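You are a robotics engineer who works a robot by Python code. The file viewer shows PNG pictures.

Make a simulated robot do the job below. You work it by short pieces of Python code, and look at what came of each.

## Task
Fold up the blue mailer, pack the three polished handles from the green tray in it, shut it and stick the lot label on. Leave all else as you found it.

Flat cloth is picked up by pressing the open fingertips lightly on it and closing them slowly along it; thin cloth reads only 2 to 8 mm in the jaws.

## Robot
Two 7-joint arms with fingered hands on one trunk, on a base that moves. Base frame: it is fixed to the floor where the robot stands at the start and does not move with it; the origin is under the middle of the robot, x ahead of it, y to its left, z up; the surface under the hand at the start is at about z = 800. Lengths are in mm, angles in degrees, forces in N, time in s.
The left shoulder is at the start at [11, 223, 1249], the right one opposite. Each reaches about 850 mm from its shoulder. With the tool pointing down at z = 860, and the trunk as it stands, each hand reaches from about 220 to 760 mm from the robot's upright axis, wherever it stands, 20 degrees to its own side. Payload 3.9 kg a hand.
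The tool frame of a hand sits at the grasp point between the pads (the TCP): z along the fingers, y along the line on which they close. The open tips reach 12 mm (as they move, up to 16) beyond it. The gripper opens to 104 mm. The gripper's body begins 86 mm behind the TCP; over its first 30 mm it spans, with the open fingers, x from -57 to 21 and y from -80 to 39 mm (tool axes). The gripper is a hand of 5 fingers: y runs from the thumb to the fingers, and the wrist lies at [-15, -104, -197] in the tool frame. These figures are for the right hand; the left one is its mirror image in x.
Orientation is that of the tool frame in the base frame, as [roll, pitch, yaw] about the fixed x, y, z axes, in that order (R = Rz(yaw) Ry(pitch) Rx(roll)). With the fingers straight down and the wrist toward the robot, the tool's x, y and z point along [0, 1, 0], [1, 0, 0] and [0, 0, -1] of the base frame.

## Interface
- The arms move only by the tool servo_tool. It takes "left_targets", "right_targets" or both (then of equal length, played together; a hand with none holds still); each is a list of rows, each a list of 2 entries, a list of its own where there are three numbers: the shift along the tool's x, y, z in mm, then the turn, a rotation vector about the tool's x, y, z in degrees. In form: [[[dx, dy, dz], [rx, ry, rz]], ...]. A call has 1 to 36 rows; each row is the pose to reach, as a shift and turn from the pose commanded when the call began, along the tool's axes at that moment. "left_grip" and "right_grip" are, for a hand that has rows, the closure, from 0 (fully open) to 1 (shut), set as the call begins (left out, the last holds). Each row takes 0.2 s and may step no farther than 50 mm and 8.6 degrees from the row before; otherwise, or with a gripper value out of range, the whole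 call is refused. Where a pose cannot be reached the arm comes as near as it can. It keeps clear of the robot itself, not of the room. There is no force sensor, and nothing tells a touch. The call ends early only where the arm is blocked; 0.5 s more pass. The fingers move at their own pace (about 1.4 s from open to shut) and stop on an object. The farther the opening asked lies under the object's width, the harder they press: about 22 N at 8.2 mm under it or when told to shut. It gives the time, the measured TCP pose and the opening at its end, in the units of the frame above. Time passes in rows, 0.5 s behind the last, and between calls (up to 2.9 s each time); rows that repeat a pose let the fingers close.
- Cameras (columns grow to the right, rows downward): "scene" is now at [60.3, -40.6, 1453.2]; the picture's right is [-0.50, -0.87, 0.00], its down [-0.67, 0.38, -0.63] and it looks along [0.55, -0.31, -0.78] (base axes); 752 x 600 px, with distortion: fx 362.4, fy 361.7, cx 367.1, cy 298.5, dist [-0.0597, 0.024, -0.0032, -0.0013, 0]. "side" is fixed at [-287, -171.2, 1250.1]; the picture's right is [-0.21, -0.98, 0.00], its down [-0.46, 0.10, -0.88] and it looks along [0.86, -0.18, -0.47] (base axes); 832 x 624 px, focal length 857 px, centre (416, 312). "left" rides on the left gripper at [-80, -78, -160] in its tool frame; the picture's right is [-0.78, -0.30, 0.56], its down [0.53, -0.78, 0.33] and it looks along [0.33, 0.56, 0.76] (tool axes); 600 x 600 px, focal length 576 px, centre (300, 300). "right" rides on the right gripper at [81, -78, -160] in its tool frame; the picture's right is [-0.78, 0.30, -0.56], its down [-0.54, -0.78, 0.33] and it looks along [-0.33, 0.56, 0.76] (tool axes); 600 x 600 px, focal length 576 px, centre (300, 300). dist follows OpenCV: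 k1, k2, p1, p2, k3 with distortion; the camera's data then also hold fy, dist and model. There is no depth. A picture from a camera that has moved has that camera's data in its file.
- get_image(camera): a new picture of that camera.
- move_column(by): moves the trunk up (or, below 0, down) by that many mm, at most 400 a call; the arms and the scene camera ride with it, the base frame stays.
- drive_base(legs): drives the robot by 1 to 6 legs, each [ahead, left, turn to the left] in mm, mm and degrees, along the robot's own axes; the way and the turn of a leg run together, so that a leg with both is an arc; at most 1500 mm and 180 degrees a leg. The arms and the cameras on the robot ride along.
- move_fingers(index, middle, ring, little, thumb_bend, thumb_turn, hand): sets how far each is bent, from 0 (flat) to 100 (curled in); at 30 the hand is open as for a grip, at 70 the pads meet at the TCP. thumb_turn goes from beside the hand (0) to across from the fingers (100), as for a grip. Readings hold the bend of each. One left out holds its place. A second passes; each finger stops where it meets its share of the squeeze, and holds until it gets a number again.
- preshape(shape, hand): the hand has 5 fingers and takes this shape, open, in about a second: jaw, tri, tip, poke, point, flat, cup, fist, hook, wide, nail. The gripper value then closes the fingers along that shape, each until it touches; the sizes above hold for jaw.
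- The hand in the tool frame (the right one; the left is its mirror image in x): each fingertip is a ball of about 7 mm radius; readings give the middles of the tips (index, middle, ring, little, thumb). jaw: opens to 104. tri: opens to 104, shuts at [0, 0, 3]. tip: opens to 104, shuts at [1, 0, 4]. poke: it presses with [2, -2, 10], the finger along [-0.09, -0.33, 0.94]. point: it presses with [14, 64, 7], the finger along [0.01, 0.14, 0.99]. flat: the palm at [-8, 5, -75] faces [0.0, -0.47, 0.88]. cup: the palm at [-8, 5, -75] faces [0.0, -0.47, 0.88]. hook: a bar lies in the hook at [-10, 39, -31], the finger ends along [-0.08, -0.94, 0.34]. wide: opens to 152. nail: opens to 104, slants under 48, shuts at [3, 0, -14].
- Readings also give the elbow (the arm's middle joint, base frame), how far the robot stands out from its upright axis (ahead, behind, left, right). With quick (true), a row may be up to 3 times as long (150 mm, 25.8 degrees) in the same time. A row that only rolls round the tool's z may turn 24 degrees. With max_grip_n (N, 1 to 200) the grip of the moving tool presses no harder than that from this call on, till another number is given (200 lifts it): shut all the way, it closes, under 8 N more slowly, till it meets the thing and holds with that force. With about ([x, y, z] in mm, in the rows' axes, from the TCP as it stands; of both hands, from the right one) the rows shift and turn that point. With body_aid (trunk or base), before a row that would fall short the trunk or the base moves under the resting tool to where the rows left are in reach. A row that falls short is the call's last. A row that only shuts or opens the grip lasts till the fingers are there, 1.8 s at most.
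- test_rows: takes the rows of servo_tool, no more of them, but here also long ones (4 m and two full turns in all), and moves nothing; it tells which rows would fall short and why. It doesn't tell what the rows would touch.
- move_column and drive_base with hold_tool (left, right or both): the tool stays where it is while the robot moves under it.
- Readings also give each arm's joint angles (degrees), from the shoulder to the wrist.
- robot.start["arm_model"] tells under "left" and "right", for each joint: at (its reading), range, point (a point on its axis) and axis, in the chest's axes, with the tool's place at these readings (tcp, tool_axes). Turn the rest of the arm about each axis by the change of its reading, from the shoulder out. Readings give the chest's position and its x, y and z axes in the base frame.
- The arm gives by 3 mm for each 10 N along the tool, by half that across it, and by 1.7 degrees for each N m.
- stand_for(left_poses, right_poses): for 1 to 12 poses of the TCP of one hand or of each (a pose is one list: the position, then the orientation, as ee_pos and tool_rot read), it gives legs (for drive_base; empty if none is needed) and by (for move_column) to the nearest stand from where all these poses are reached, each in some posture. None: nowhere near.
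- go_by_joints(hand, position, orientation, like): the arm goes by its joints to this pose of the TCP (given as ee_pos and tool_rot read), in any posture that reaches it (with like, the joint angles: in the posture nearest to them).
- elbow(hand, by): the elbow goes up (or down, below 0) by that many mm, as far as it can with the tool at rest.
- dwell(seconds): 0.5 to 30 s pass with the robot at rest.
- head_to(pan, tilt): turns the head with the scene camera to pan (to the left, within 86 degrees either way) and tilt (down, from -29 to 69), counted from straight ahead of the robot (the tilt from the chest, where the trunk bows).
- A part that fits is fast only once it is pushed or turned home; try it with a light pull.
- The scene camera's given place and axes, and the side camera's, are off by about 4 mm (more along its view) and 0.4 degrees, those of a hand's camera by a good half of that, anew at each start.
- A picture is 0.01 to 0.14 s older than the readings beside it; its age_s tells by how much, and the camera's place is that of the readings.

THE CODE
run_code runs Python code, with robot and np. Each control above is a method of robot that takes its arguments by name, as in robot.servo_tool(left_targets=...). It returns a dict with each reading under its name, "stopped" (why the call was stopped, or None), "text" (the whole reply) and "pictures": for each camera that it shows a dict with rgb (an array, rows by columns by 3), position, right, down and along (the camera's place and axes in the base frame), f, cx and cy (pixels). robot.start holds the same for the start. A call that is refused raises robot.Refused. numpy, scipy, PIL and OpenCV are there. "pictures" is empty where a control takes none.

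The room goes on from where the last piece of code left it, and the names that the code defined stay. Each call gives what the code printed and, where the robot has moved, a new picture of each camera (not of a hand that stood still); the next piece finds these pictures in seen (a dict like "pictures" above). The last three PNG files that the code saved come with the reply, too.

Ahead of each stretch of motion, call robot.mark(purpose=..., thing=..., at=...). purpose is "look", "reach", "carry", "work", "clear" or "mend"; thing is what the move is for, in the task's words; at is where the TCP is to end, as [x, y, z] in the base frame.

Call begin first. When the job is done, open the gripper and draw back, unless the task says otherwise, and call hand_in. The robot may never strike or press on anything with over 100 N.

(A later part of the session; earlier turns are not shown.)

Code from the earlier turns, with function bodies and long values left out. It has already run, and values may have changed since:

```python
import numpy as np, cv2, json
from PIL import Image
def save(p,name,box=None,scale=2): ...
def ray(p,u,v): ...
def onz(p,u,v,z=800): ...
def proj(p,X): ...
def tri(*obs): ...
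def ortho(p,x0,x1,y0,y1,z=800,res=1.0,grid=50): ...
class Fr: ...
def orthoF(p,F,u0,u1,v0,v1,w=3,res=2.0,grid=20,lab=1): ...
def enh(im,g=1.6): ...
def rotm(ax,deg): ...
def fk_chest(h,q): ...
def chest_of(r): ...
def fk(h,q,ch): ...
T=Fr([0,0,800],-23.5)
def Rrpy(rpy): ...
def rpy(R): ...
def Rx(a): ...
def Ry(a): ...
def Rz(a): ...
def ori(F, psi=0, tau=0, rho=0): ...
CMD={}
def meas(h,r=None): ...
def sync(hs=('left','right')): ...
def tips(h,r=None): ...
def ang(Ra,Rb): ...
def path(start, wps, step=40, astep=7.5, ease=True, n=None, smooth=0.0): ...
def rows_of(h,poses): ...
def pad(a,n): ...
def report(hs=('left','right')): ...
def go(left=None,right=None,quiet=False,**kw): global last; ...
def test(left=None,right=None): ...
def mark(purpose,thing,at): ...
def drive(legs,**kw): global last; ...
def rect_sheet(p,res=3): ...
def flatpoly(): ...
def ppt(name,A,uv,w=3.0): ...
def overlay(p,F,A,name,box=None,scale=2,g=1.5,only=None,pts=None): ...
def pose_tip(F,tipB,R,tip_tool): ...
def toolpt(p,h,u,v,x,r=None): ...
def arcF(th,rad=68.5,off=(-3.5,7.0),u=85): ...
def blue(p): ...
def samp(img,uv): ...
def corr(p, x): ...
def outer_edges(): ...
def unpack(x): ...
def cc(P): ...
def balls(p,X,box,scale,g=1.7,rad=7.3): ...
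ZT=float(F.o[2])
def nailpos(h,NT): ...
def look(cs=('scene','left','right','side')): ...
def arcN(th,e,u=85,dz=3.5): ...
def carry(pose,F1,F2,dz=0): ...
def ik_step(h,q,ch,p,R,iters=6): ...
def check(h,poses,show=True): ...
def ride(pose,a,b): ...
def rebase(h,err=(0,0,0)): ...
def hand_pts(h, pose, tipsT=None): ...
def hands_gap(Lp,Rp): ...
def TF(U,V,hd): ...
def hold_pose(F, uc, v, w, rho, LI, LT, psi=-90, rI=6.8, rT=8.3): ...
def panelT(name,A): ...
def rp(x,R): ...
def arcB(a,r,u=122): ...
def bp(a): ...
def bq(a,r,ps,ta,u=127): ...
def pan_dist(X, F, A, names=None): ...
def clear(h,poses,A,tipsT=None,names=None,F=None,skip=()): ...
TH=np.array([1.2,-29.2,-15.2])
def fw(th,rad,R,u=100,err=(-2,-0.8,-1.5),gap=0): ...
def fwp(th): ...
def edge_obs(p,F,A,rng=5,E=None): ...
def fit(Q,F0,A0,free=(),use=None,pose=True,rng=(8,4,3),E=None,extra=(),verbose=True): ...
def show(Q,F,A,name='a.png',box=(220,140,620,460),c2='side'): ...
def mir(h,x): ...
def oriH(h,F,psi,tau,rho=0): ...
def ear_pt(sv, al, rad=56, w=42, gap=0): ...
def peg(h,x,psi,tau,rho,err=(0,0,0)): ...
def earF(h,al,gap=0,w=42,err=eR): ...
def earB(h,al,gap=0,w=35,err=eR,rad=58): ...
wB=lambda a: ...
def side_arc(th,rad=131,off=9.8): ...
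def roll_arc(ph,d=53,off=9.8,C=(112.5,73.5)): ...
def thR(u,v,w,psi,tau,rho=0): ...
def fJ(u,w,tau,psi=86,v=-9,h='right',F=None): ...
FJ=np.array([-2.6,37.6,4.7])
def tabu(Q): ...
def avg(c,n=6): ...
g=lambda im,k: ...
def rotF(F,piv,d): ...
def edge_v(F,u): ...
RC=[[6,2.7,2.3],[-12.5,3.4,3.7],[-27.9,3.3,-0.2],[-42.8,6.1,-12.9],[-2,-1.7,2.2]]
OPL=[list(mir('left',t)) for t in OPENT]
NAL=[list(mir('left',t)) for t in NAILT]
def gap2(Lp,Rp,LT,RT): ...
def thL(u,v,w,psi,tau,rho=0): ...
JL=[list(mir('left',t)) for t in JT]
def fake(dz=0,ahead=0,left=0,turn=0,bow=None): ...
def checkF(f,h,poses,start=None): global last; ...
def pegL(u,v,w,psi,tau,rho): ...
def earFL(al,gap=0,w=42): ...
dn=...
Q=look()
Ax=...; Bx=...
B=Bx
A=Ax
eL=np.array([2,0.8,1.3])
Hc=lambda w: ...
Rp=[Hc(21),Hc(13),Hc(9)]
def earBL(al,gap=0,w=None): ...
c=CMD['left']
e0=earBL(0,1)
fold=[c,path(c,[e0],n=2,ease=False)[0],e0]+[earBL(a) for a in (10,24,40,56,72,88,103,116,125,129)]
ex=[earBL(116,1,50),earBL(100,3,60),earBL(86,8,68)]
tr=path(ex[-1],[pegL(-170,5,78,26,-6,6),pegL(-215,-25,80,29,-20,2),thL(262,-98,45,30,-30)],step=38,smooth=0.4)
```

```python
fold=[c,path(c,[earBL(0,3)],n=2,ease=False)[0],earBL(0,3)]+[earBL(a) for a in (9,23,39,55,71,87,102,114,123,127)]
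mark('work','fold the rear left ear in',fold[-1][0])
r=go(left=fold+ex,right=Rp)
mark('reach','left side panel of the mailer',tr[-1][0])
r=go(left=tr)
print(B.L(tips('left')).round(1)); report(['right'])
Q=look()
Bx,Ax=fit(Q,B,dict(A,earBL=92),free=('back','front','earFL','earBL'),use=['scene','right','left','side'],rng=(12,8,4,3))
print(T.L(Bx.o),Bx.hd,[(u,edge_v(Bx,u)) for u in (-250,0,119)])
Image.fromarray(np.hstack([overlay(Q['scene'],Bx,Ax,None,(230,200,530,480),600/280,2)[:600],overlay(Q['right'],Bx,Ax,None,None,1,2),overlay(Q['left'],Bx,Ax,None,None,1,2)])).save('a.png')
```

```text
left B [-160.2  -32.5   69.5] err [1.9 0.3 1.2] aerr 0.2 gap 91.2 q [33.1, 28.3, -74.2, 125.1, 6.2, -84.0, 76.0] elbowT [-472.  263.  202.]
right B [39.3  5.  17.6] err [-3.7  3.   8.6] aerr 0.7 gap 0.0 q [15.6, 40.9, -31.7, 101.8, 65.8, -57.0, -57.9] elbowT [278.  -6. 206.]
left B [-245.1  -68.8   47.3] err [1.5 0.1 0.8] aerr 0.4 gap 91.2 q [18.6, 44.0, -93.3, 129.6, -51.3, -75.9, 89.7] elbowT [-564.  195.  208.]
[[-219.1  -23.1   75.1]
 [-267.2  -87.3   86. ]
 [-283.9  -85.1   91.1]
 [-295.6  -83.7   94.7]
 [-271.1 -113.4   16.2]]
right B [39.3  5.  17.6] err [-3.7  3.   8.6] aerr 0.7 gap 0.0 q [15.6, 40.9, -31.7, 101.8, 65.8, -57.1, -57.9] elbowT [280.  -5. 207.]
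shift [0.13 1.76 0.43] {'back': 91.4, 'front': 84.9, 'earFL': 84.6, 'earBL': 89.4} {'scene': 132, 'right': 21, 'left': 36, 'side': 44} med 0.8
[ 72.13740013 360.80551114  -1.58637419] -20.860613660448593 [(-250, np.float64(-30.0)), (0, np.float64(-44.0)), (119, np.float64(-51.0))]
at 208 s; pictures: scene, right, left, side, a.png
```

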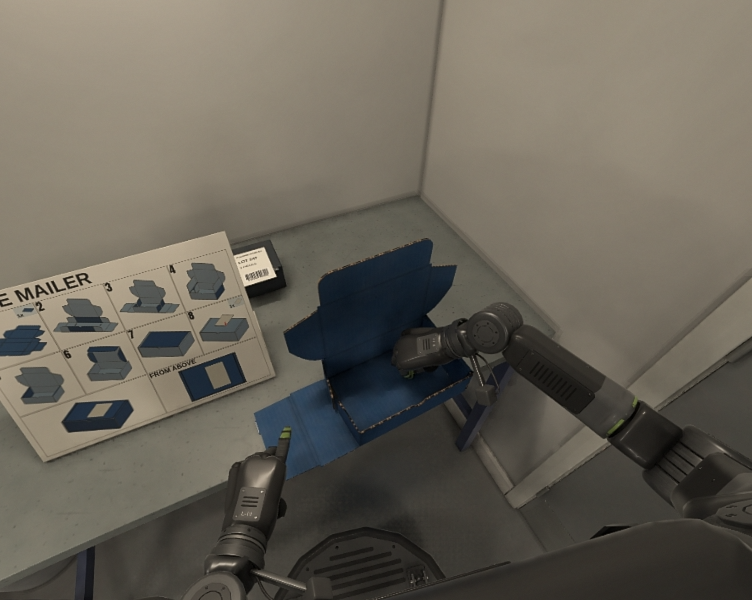

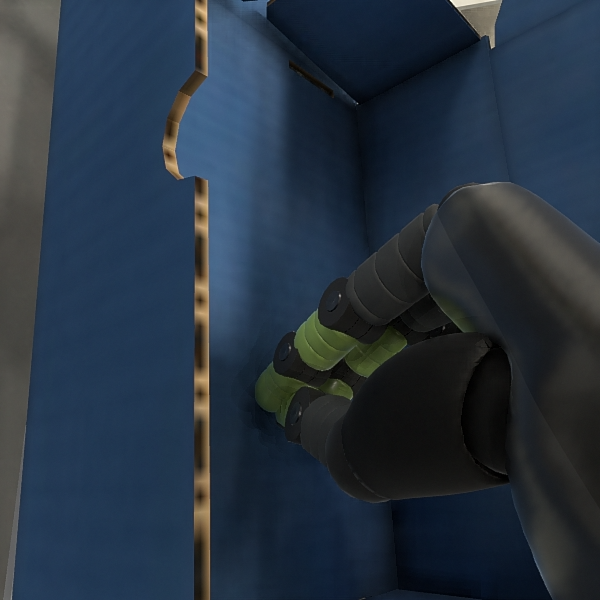

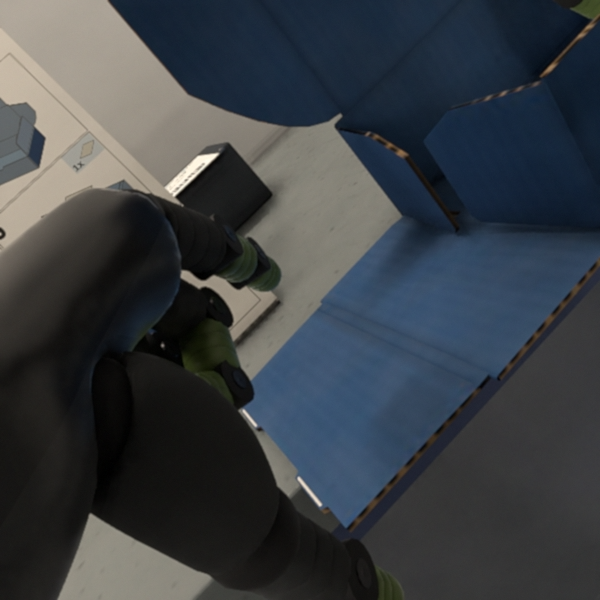

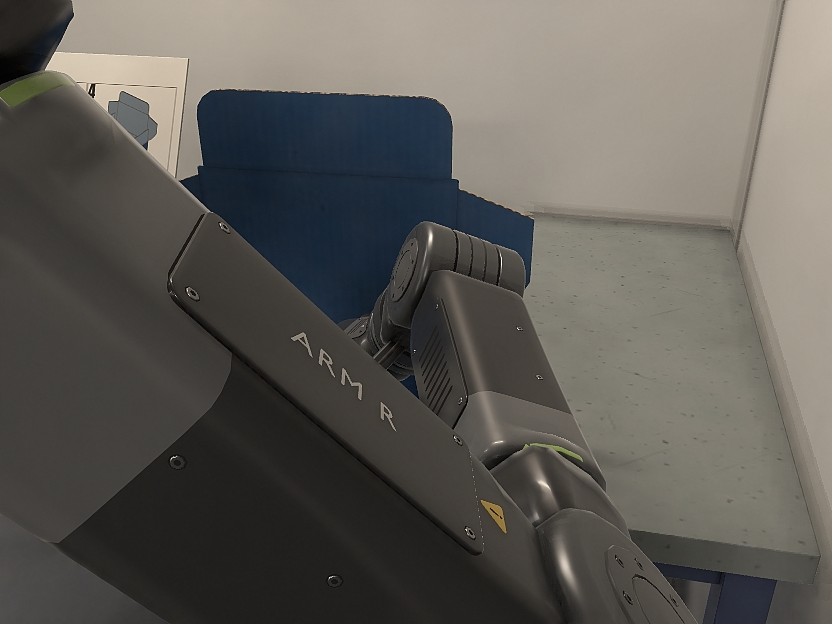

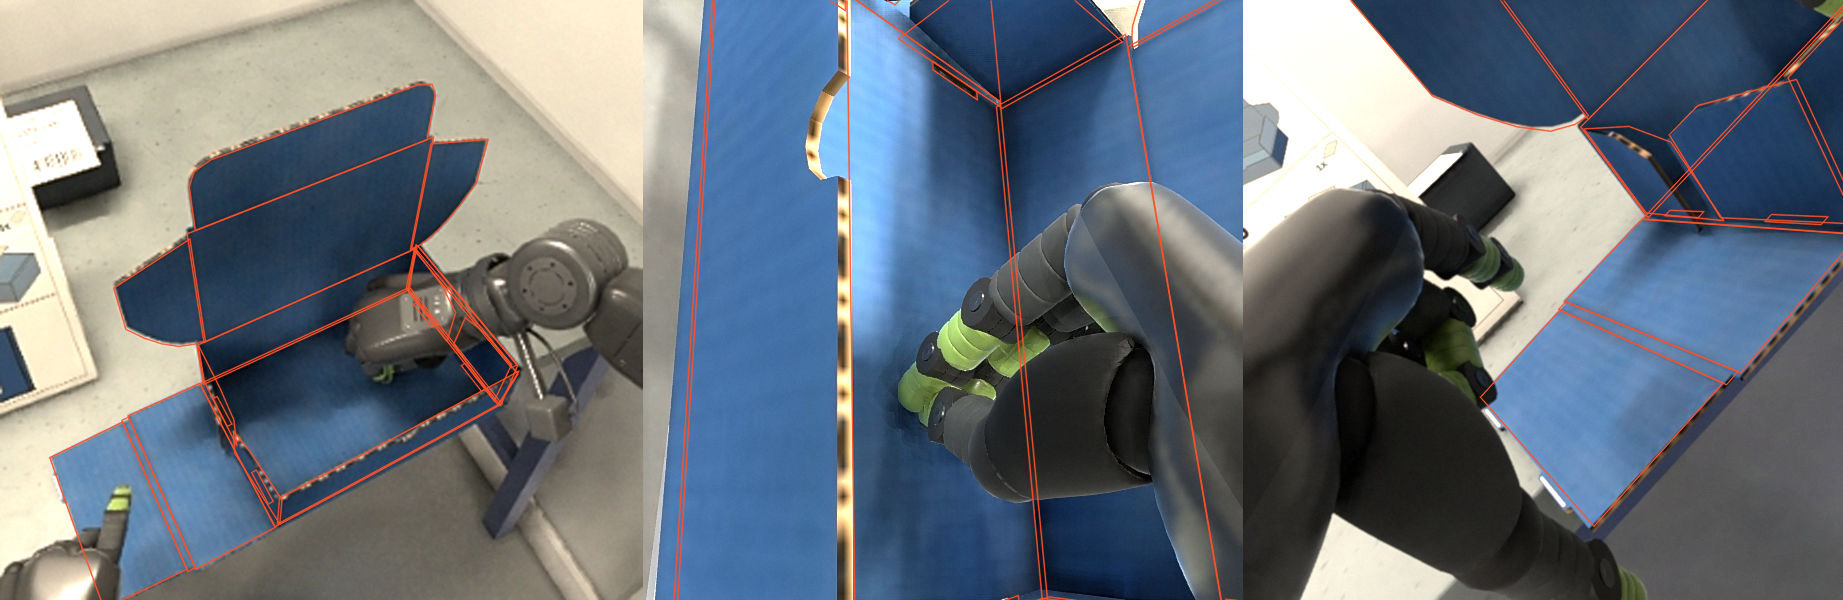

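```python
Bx,Ax=fit(Q,B,dict(A,earBL=78),free=('back','front','earFL','earBL'),use=['scene','right','left','side'],rng=(6,4,3))
print(Bx.L(onz(Q['left'],458,233,ZT+3.5)))
a=overlay(Q['left'],Bx,Ax,None,(300,60,600,300),3,2.2)
b=overlay(Q['scene'],Bx,Ax,None,(300,350,400,470),6,2)
Image.fromarray(np.hstack([a,b])).save('a.png')
```

```text
shift [-0.11 -0.1  -0.03] {'back': 91.0, 'front': 86.7, 'earFL': 84.6, 'earBL': 81.1} {'scene': 130, 'right': 21, 'left': 42, 'side': 44} med 0.86
[-126.40019276   10.90198415    3.5       ]
at 208 s; pictures: a.png
```

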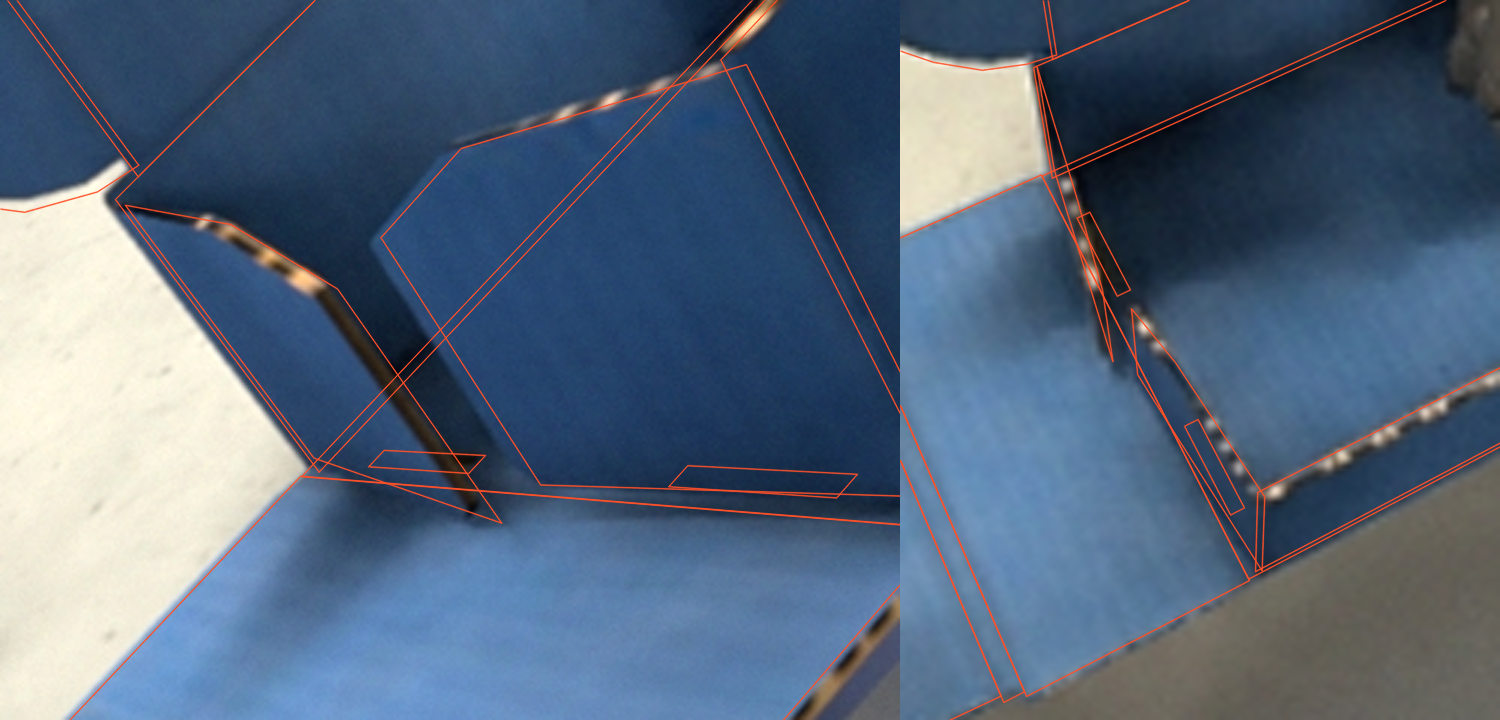

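```python
B=Bx; A=Ax; eL=np.array([1.5,0.3,1.0])
def thL(u,v,w,psi,tau,rho=0): return pose_tip(B,np.array([-u,v,w])-eL,oriH('left',B,psi,tau,rho),mir('left',TH))
p1a=path(CMD['left'],[thL(260,-95,-12,30,-30),thL(255,-80,-17,30,-30),thL(249,-59,-15.5,30,-30)],step=22,smooth=0.3)
arcL=[]
for th,v,psi in [(0,-57,30),(10,-57,32),(20,-55,36),(30,-52,41),(40,-48,46),(50,-42,51),(60,-36,56),(70,-30,60),(80,-25,63),(90,-21,66)]:
    x=side_arc(th,130); arcL.append(thL(x[0]-1,v,x[1]-2,psi,-30))
ps=path(p1a[-1],arcL,step=20,smooth=0.3)
o=check('left',p1a+ps); print(len(p1a),len(ps))
t=test(left=p1a+ps)
if 'every row' in t['text']:
    r=go(left=p1a,left_grip=0.58)
    print(B.L(tips('left')).round(1)[[0,4]])
    ok=abs(B.L(tips('left'))[4]-[-249,-59,-15.5]).max()<5
    if ok:
        mark('work','fold the left side wall up',ps[-1][0])
        r=go(left=ps); print(B.L(tips('left')).round(1)[[0,4]]); report(['right'])
    Q=look()
    Bx,Ax=fit(Q,B,dict(A,outL=86,rollL=12,topL=6,inL=6,earFL=88,earBL=88),free=('back','front','outL','rollL'),use=['scene','right','left','side'],rng=(12,8,4,3))
    Image.fromarray(np.hstack([overlay(Q['scene'],Bx,Ax,None,(230,200,530,480),600/280,2)[:600],overlay(Q['right'],Bx,Ax,None,None,1,2),overlay(Q['left'],Bx,Ax,None,None,1,2)])).save('a.png')
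```

```text
left elbowT end [-500.  326.  289.] max U -500 worst U -52 min z 198 wrist maxU -204 reach 304..376
   q end [ 55.  37. -94. 122.  -8. -41.  71.] min [ 17.  37. -94. 114. -55. -75.  71.] max [ 55.  47. -92. 130.  -8. -41.  98.]
6 13
every row is in reach
left fingertips at the last pose, as now bent (base frame): [[333.0, -167.0, 958.0], [338.0, -88.0, 969.0], [354.0, -81.0, 974.0], [365.0, -75.0, 978.0], [328.0, -64.0, 899.0]]
left B [-233.7  -29.3  -12.4] err [1.4 1.  2.6] aerr 0.4 gap 43.3 q [20.2, 40.7, -91.3, 114.9, -51.0, -67.1, 97.9] elbowT [-546.  202.  202.]
[[-224.1  -14.4   13.7]
 [-250.   -58.1  -13.7]]
left B [-98.7  -5.9 131.4] err [1.1 1.  1.4] aerr 0.2 gap 44.2 q [55.0, 37.0, -94.5, 122.4, -9.0, -40.9, 71.3] elbowT [-499.  329.  291.]
[[ -82.2    0.4  157.5]
 [-128.7  -20.7  129.4]]
right B [39.2  5.4 17.5] err [-3.9  3.2  8.5] aerr 0.8 gap 0.0 q [15.5, 40.8, -31.8, 101.7, 65.7, -57.0, -57.9] elbowT [280.  -9. 206.]
shift [0.01 3.45 0.7 ] {'back': 89.3, 'front': 83.7, 'outL': 86.9, 'rollL': 9.6} {'scene': 113, 'right': 24, 'left': 46, 'side': 44} med 0.83
at 215 s; pictures: scene, left, side, a.png
```

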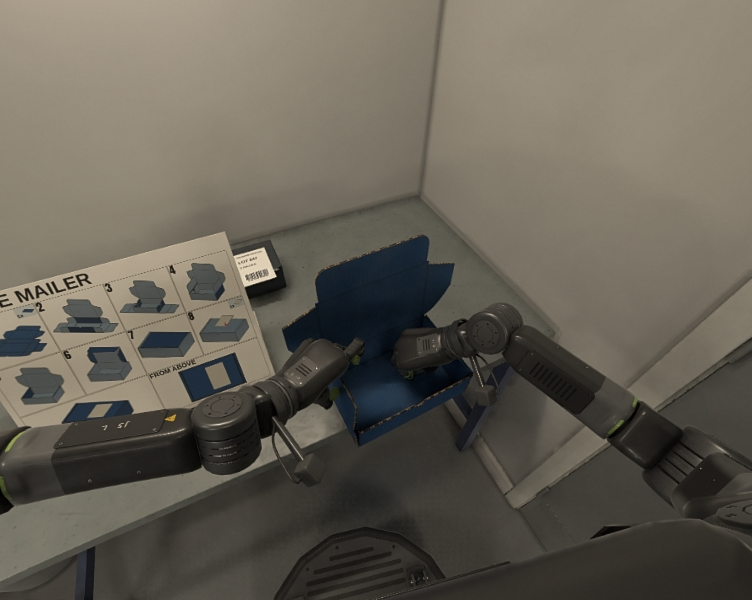

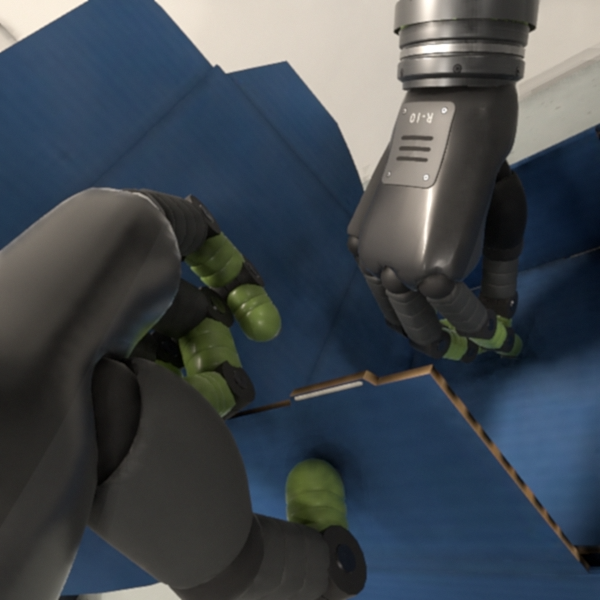

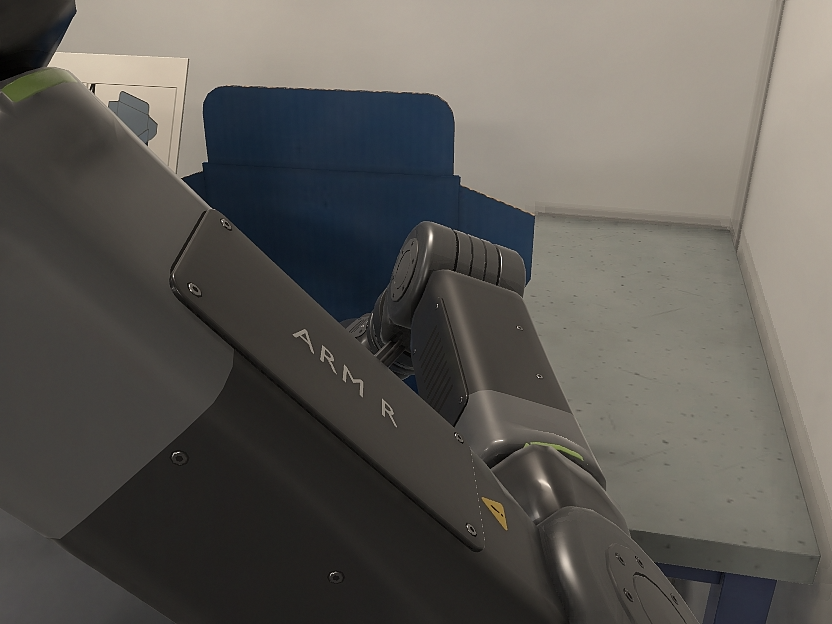

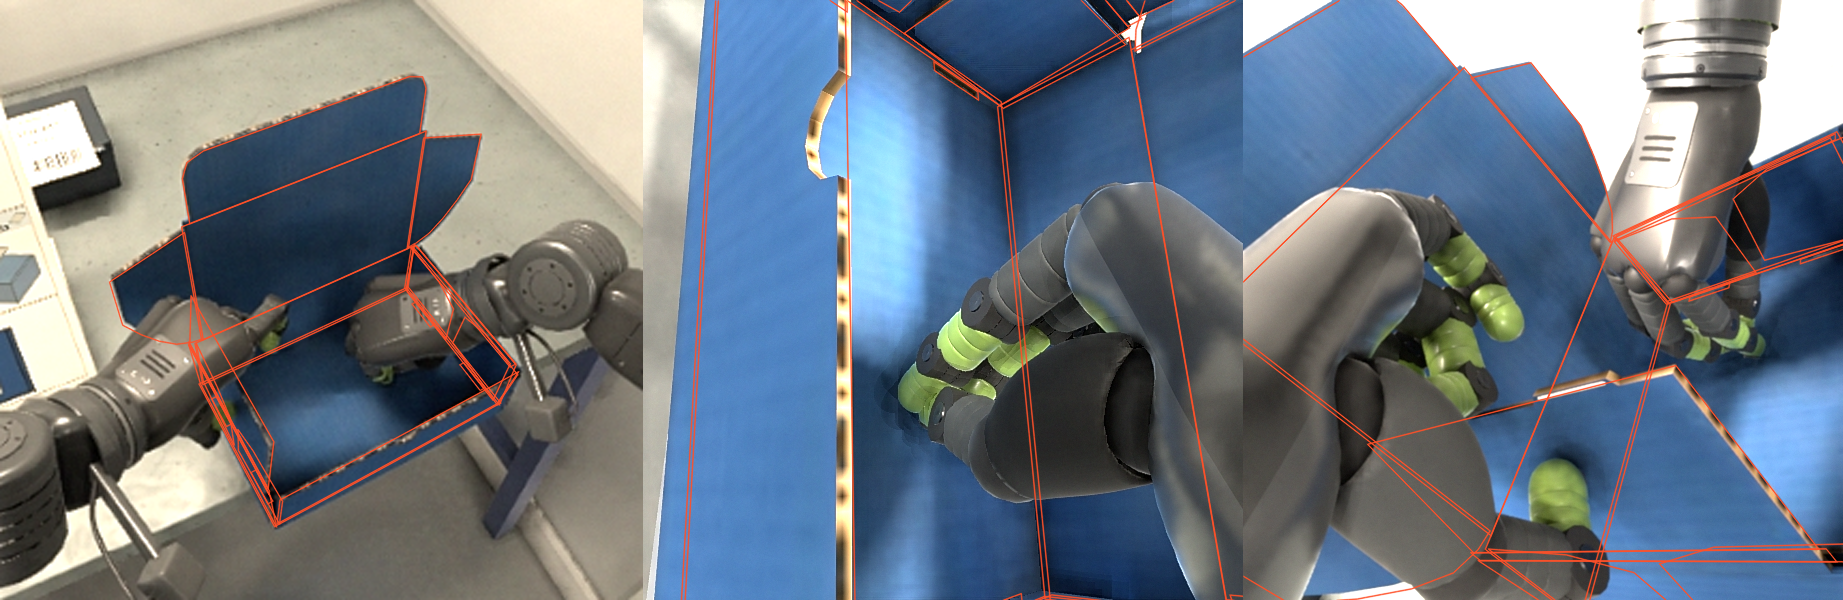

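```python
A=dict(Ax,back=89,front=85); eL=np.array([1.3,1.0,1.6])
rl=[]
for ph,psi,tau in [(20,67,-31),(35,68,-32),(50,68,-33),(64,68,-34),(74,68,-35)]:
    x=roll_arc(ph,53); rl.append(thL(x[0],-17,x[1]+1,psi,tau))
ps=path(CMD['left'],rl,step=15,smooth=0.3)
def tL(u,v,w,psi,tau,rho=0): return (B.W(np.array([-u,v,w])-eL),oriH('left',B,psi,tau,rho))
wp=[thL(80,-18,120,70,-33),thL(115,-17,135,73,-29),thL(160,-16,142,78,-22),thL(190,-14,155,82,-14),tL(185,-12,166,85,-8)]
ps2=path(ps[-1],wp,step=32,smooth=0.4)
print(gap2(ps,meas('right'),NAL,RC)); o=check('left',ps+ps2)
mark('work','roll the left inner wall over',ps[-1][0])
r=go(left=ps)
mark('clear','left side wall (regrip)',ps2[-1][0])
r=go(left=ps2)
last=robot.preshape(shape='jaw',hand='left'); report(['right'])
Q=look()
Bx,Ax=fit(Q,B,dict(A,outL=60,rollL=38,topL=19,inL=19,earFL=86,earBL=82),free=('back','front','outL','rollL'),use=['scene','right','left','side'],rng=(14,8,4,3))
Image.fromarray(np.hstack([overlay(Q['scene'],Bx,Ax,None,(230,200,530,480),600/280,2)[:600],overlay(Q['right'],Bx,Ax,None,None,1,2),overlay(Q['left'],Bx,Ax,None,None,1,2)])).save('a.png')
```

```text
(20, 19, 7)
left elbowT end [-501.  365.  504.] max U -449 worst U -51 min z 247 wrist maxU -151 reach 319..400
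   q end [ 105.   38. -130.  127.   40.  -19.   52.] min [  49.   27. -130.  109.  -19.  -41.   52.] max [105.  41. -92. 127.  40. -19.  74.]
left B [-35.3  -3.5 103.3] err [0.5 1.1 2.1] aerr 0.3 gap 44.4 q [49.4, 26.9, -91.8, 109.2, -18.0, -34.3, 73.8] elbowT [-446.  320.  249.]
left B [-184.7  -10.9  165.2] err [1.6 2.1 0.8] aerr 0.4 gap 44.0 q [105.8, 38.4, -130.7, 126.8, 39.2, -18.6, 52.9] elbowT [-498.  366.  508.]
right B [39.1  4.7 16.8] err [-4.   2.6  7.8] aerr 0.8 gap 0.0 q [15.2, 40.4, -31.0, 101.8, 65.5, -57.6, -58.2] elbowT [277.  -4. 201.]
shift [1.11 3.32 0.85] {'back': 89.2, 'front': 84.2, 'outL': 60.2, 'rollL': 33.7} {'scene': 123, 'right': 21, 'left': 36, 'side': 45} med 0.72
at 219 s; pictures: scene, left, side, a.png
```

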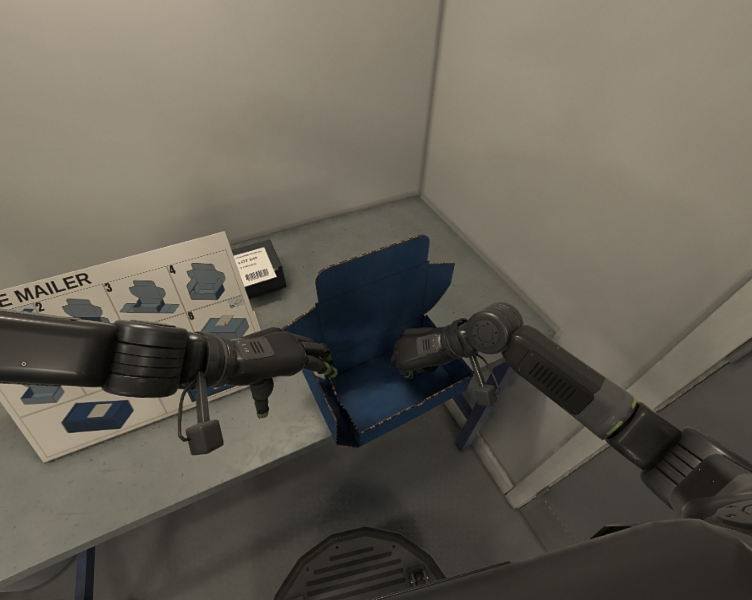

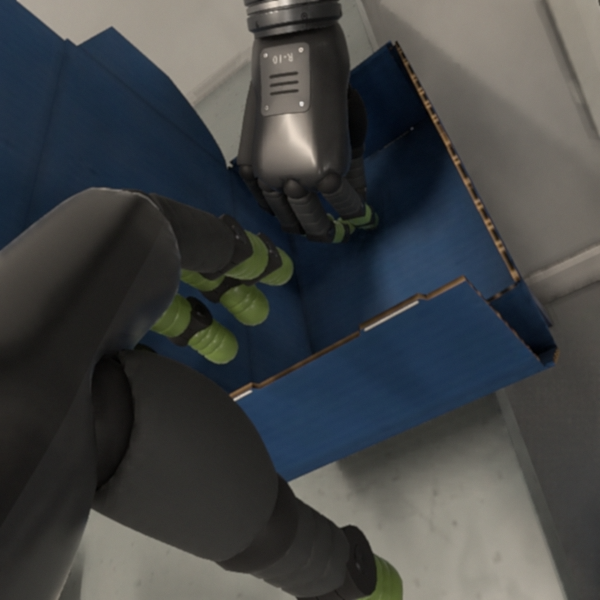

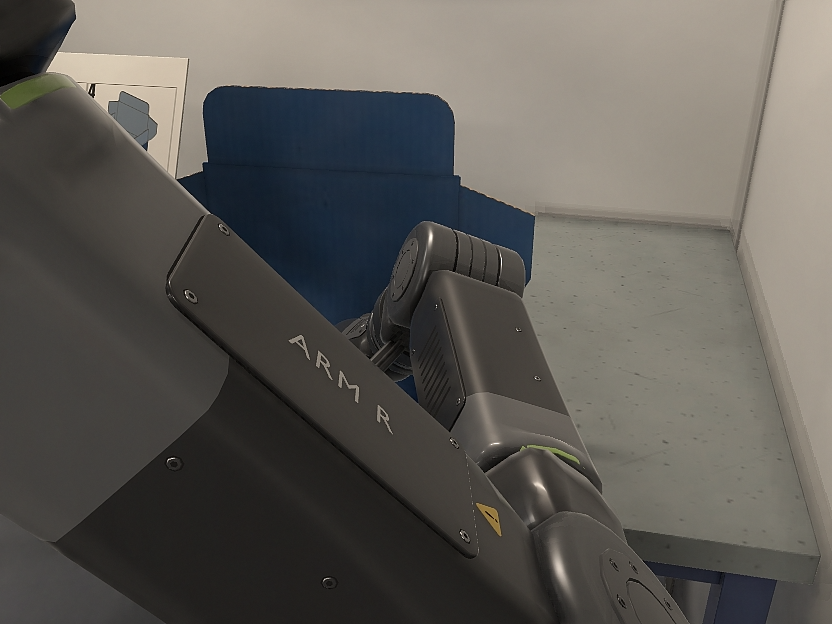

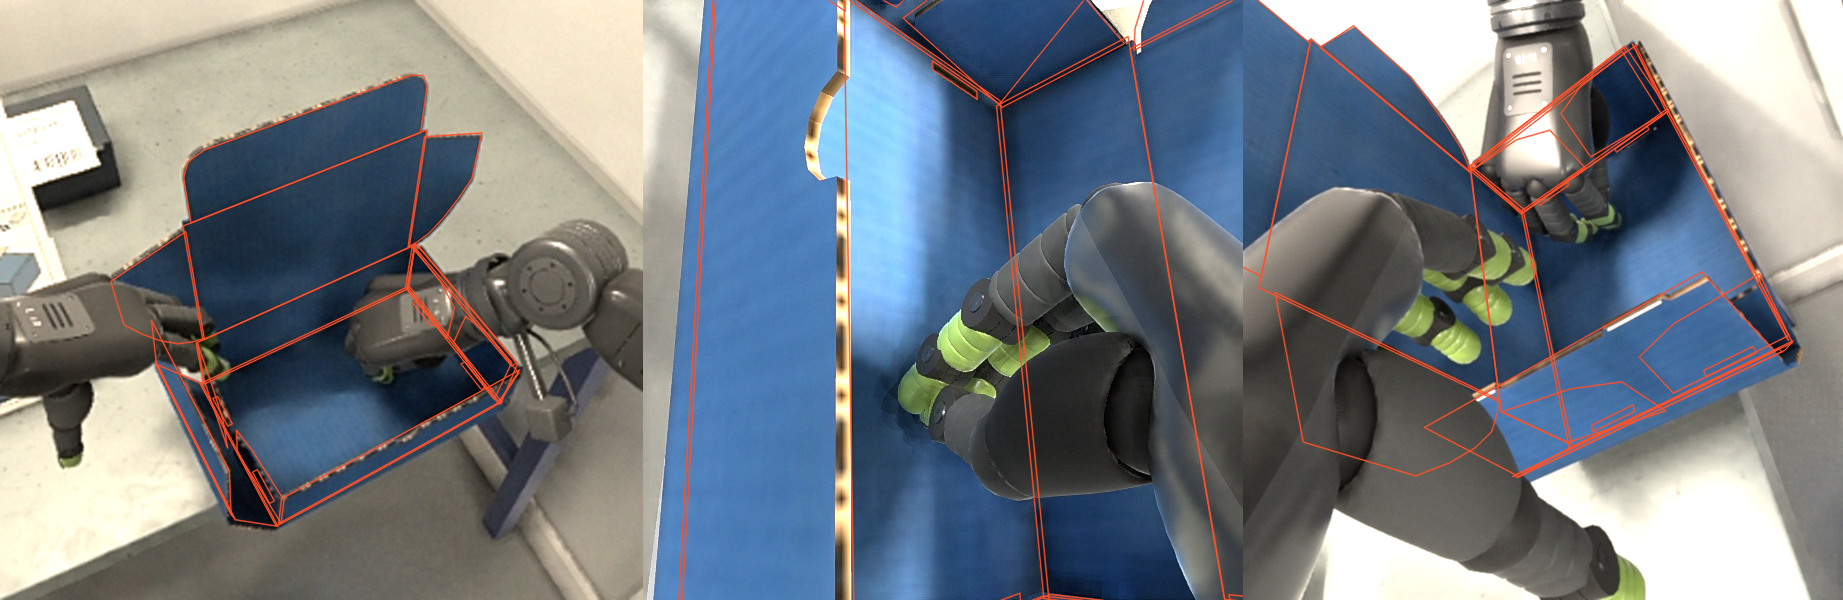

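```python
B=Fr((B.o+Bx.o)/2,(B.hd+Bx.hd)/2); A=Ax; eL=np.array([1.3,1.5,1.2])
def fL(u,w,tau,psi=86,v=-9): return pose_tip(B,np.array([-u,v,w])-eL,oriH('left',B,psi,tau,0),mir('left',FJ))
pre=[tL(196,-12,165,85,-8),tL(207,-12,157,85,-8),tL(210,-12,142,85,-8),tL(207,-12,128,85,-8)]
push=[fL(155,123,-9),fL(125,127,-11),fL(100,125,-13),fL(80,114,-14),fL(66,98,-14),fL(59.5,83,-13,87),fL(58.5,68,-9,88),fL(59.5,56,-6,90)]
ps=pre+path(pre[-1],push,step=18,smooth=0.3)
o=check('left',ps); print(len(ps),gap2(ps,meas('right'),JL,RC))
t=test(left=ps)
if 'every row' in t['text']:
    mark('work','roll the left inner wall over',ps[-1][0])
    r=go(left=ps,left_grip=0.42)
    print(last['left_fingertips']); print(B.L(tips('left')).round(1)); report(['right'])
    Q=look()
    Bx,Ax=fit(Q,B,dict(A,outL=90,rollL=120,topL=60,inL=60,earFL=90,earBL=90),free=('back','front'),use=['scene','right','left','side'],rng=(8,4,3))
    Image.fromarray(np.hstack([overlay(Q['scene'],Bx,Ax,None,(230,200,530,480),600/280,2)[:600],enh(Q['right']['rgb'],2),overlay(Q['left'],Bx,Ax,None,None,1,2)])).save('a.png')
```

```text
left elbowT end [-391.  393.  420.] max U -391 worst U -54 min z 389 wrist maxU -151 reach 312..421
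   q end [  87.   19. -127.  104.   34.  -17.   54.] min [  81.   19. -133.  104.   24.  -22.   51.] max [ 106.   43. -117.  128.   39.  -17.   56.]
14 (33, 21, 15)
every row is in reach
left fingertips at the last pose, as now bent (base frame): [[298.0, -168.0, 859.0], [315.0, -172.0, 857.0], [331.0, -175.0, 860.0], [349.0, -172.0, 875.0], [345.0, -62.0, 848.0]]
left B [-96.3 -10.9  57.4] err [2.4 2.2 1.8] aerr 0.3 gap 60.5 q [88.2, 19.1, -127.1, 104.4, 33.4, -16.6, 54.4] elbowT [-388.  395.  422.]
[[-6.0, 37.2, 3.9], [11.3, 38.3, 3.8], [26.5, 38.5, -0.2], [40.6, 37.1, -11.4], [0.2, -38.6, 3.1]]
[[ -58.9  -17.    57.6]
 [ -57.8    0.3   57.8]
 [ -58.    15.5   61.8]
 [ -60.6   29.7   72.8]
 [-134.3  -10.6   50.1]]
right B [38.9  2.6 16.8] err [-3.7  2.5  7.8] aerr 0.8 gap 0.0 q [15.4, 40.6, -30.9, 102.3, 65.6, -57.9, -57.6] elbowT [278.  -7. 206.]
shift [ 0.15 -5.88  0.15] {'back': 87.6, 'front': 90.3} {'scene': 103, 'right': 19, 'left': 28, 'side': 46} med 0.92
at 223 s; pictures: scene, left, side, a.png
```

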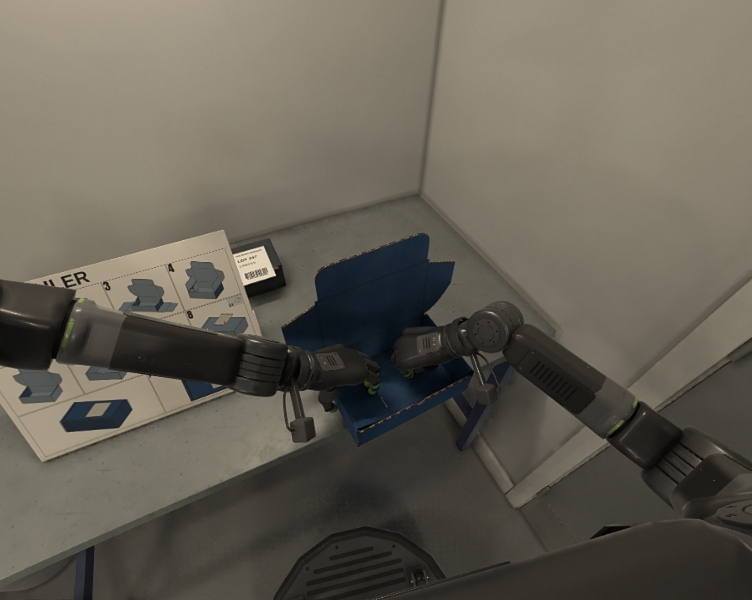

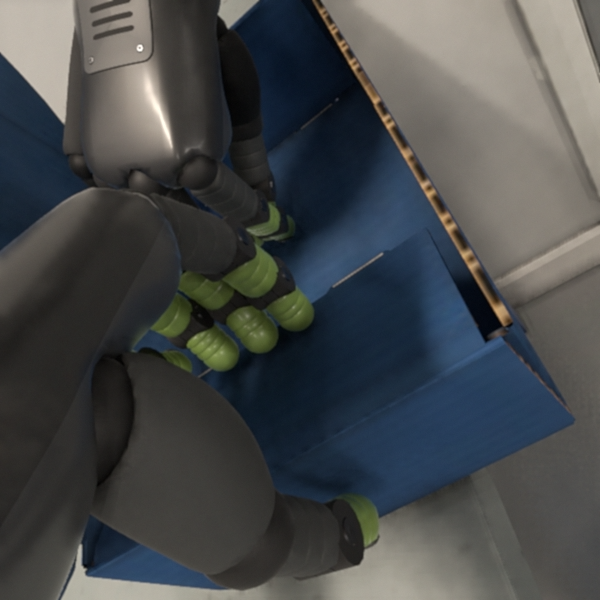

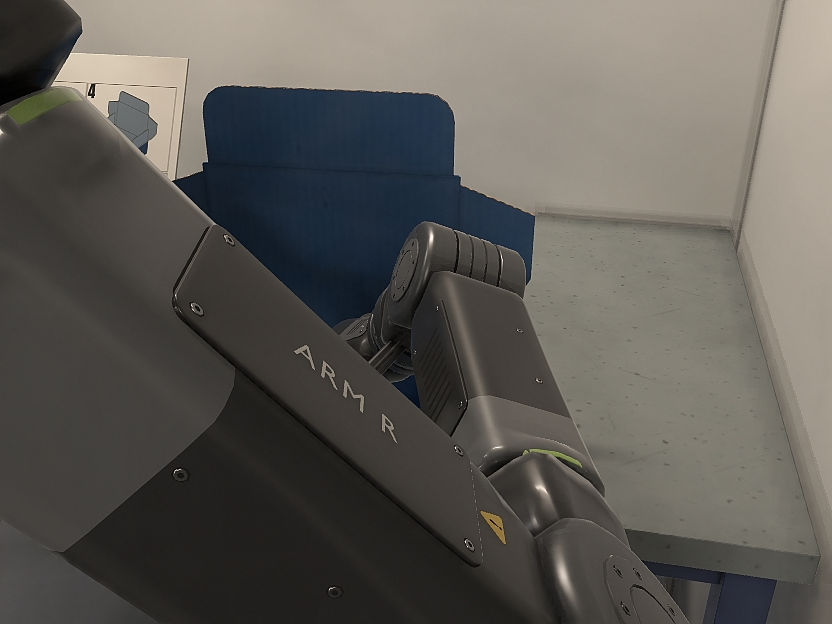

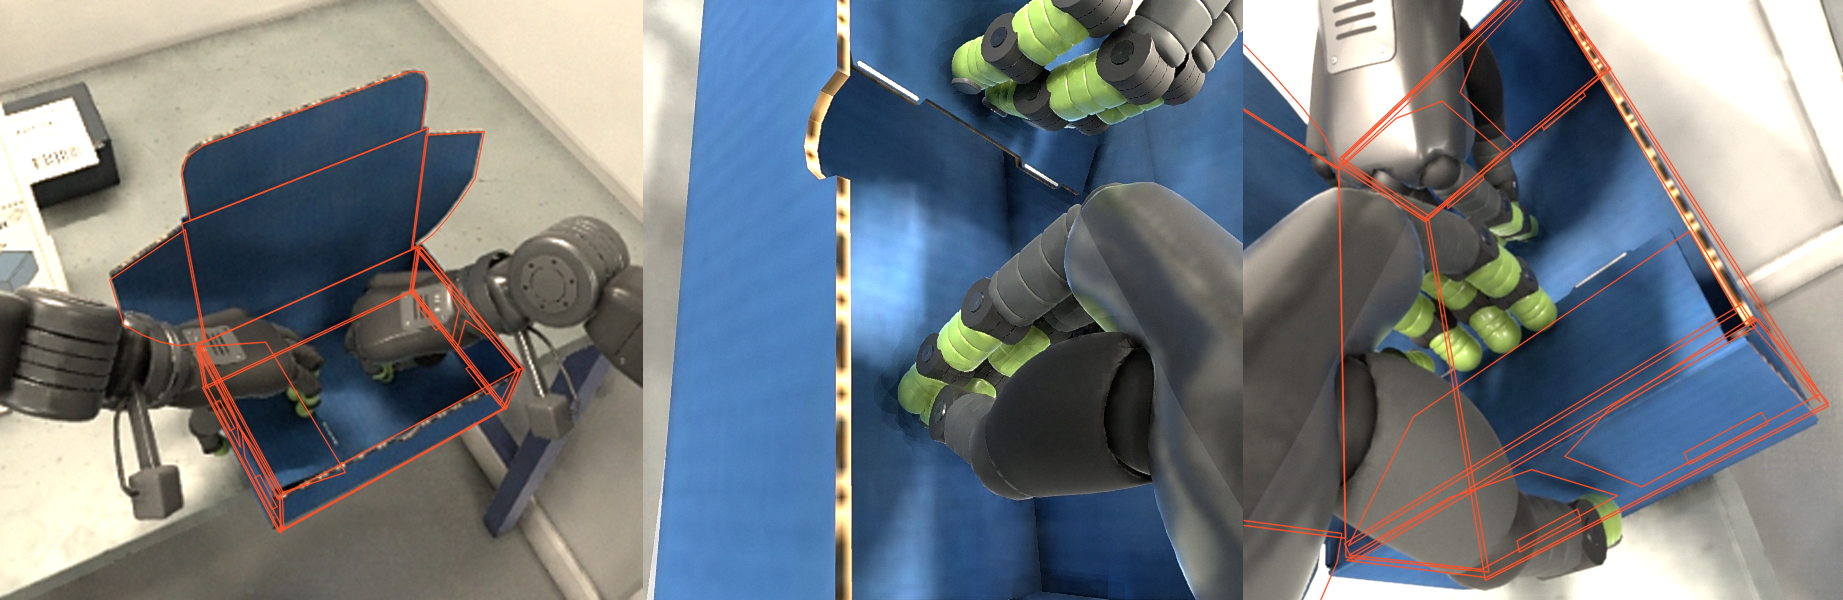

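```python
eL=np.array([2.4,2.0,1.8])
ps=[fL(u,w,t,90) for u,w,t in [(63,47,-5),(68,37,-3),(74,27,-2),(79,19,-1),(81.5,14.5,0),(82,13.5,0),(82,13.5,0),(82,13.5,0),(82,13.5,0),(82,13.5,0)]]
print([B.L(p).round(1) for p,R in ps[:6]])
Rp=[(CMD['right'][0]+[0,0,-2.5],CMD['right'][1]),(CMD['right'][0]+[0,0,-5],CMD['right'][1])]
mark('work','lock the left side wall',ps[-1][0])
r=go(left=ps,right=Rp,left_grip=1.0,max_grip_n=200)
print(last['clock'],last['left_fingertips'],last['left_bend'],last['left_finger_gap']); print(B.L(tips('left')).round(1))
Q=look()
a=cv2.resize(enh(Q['right']['rgb'],3)[0:200,200:400],None,fx=3,fy=3,interpolation=cv2.INTER_CUBIC)
Image.fromarray(np.hstack([a,enh(Q['left']['rgb'],2)])).save('a.png')
```

```text
[array([-103.3,  -13.6,   46.6]), array([-108.2,  -13.6,   37.9]), array([-114.1,  -13.6,   28.6]), array([-119.1,  -13.6,   21.2]), array([-121.5,  -13.6,   17.4]), array([-122. ,  -13.6,   16.4])]
left B [-119.8  -11.8   19.2] err [2.2 1.8 2.8] aerr 0.4 gap 43.0 q [87.5, 16.2, -132.2, 101.5, 36.1, -16.7, 53.1] elbowT [-376.  394.  416.]
right B [38.2  2.9 16.5] err [-4.3  2.8 12.5] aerr 0.8 gap 0.0 q [15.4, 40.5, -30.9, 102.1, 65.7, -57.7, -57.9] elbowT [275.  -6. 202.]
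225.1 [[-6.0, 37.2, 3.9], [11.3, 38.3, 3.8], [27.0, 36.1, 0.3], [41.7, 43.4, -13.0], [-1.6, -19.2, 3.8]] [47.0, 46.0, 48.0, 44.0, 63.0, 100.0] 43.0
[[ -82.6  -18.    15.5]
 [ -81.4   -0.7   15.6]
 [ -83.6   15.    19. ]
 [ -76.3   29.7   32.3]
 [-139.   -13.4   15.3]]
at 227 s; pictures: scene, left, side, a.png
```

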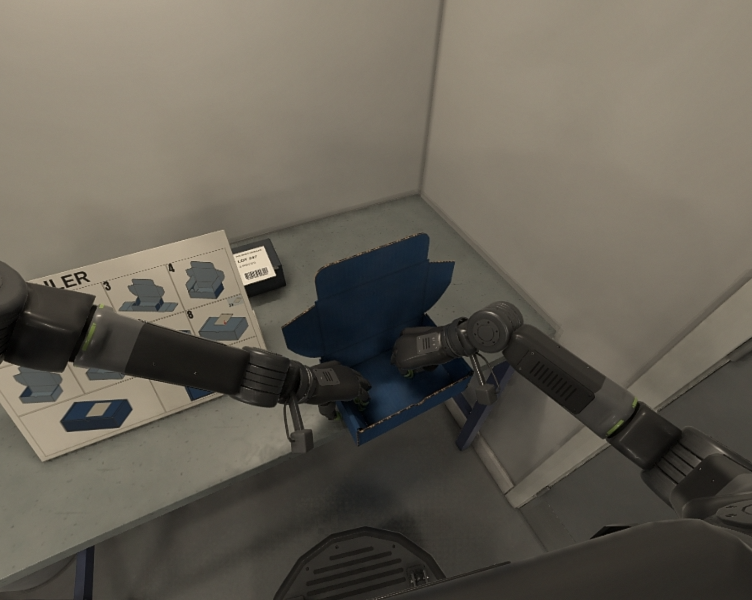

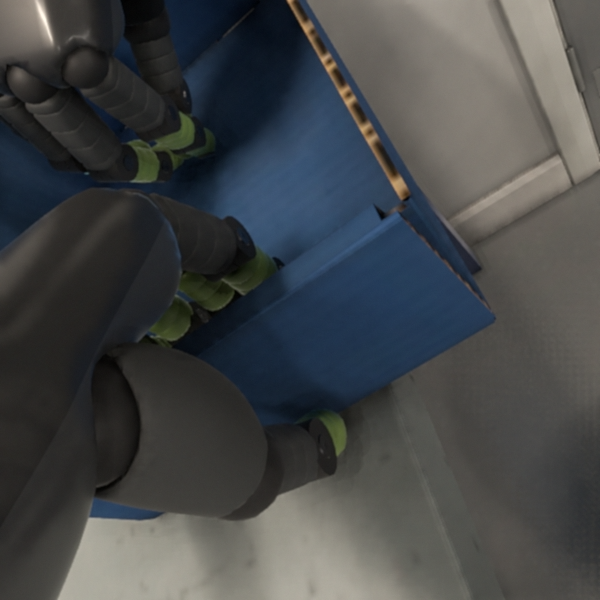

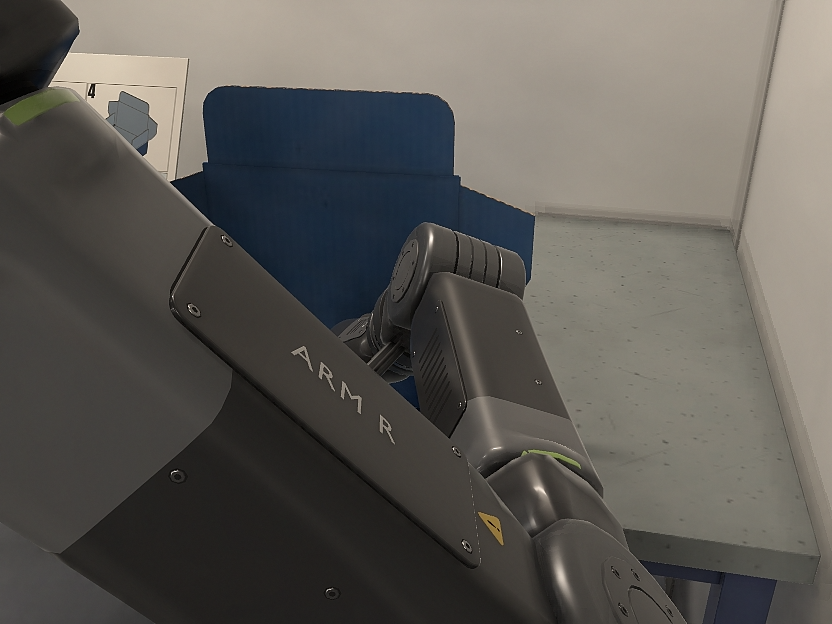

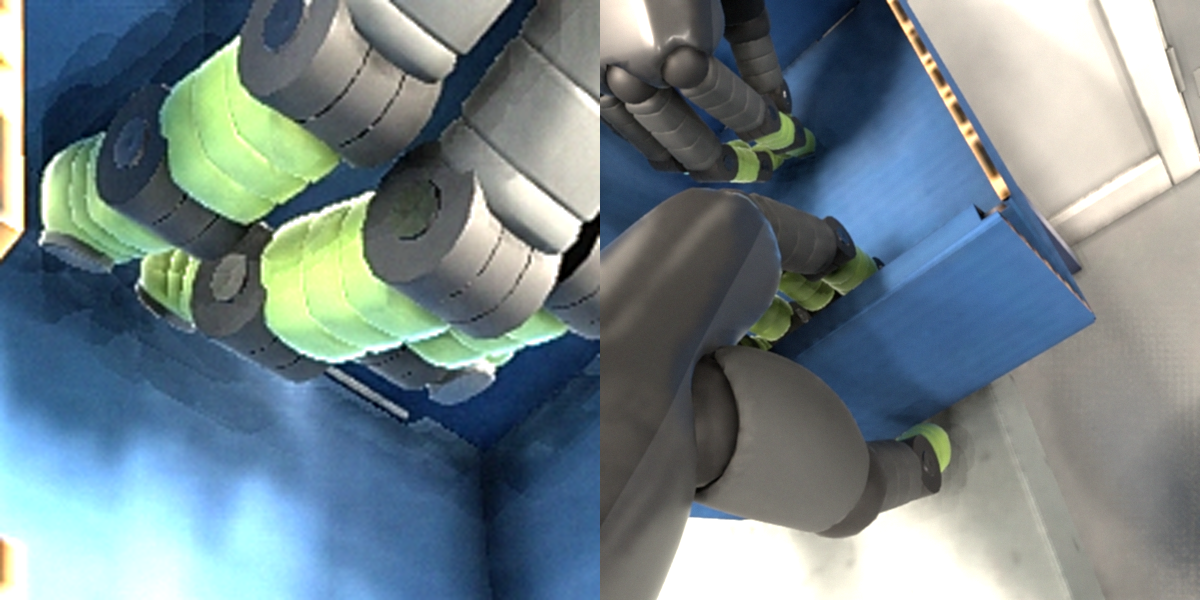

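```python
def tc(u,w): return (B.W([-u,-13.6,w]),oriH('left',B,90,0,0))
ps=[tc(u,w) for u,w in [(122.5,14.5),(124,13.5),(126,13.5),(128,14),(130,14.5),(131.5,14.5),(132.5,14.5),(132.5,14.5),(132.5,14.5)]]
mark('work','press the left inner wall home',ps[-1][0])
r=go(left=ps)
print(last['clock'],last['left_fingertips'],last['left_bend'],last['left_finger_gap']); print(B.L(tips('left')).round(1)); report(['right'])
Q=look()
a=cv2.resize(enh(Q['right']['rgb'],3)[0:200,200:400],None,fx=3,fy=3,interpolation=cv2.INTER_CUBIC)
Image.fromarray(np.hstack([a,enh(Q['left']['rgb'],2)])).save('a.png')
```

```text
left B [-127.7  -11.9   15.5] err [4.8 1.7 1. ] aerr 0.7 gap 26.1 q [86.7, 18.1, -131.9, 102.5, 34.7, -16.7, 52.6] elbowT [-383.  398.  411.]
229.1 [[-4.6, 30.3, 2.4], [10.8, 31.4, 3.1], [28.6, 30.6, 0.8], [42.8, 38.2, -12.2], [-1.3, 2.3, 0.1]] [53.0, 52.0, 53.0, 48.0, 78.0, 100.0] 26.1
[[ -97.4  -16.7   13.4]
 [ -96.2   -1.3   12.7]
 [ -96.9   16.5   15. ]
 [ -89.4   30.7   28.1]
 [-125.4  -13.2   15.4]]
right B [38.2  2.9 16.5] err [-4.3  2.8 12.5] aerr 1.0 gap 0.0 q [15.4, 40.5, -30.9, 102.2, 65.7, -57.7, -57.8] elbowT [275.  -6. 202.]
at 230 s; pictures: scene, left, side, a.png
```

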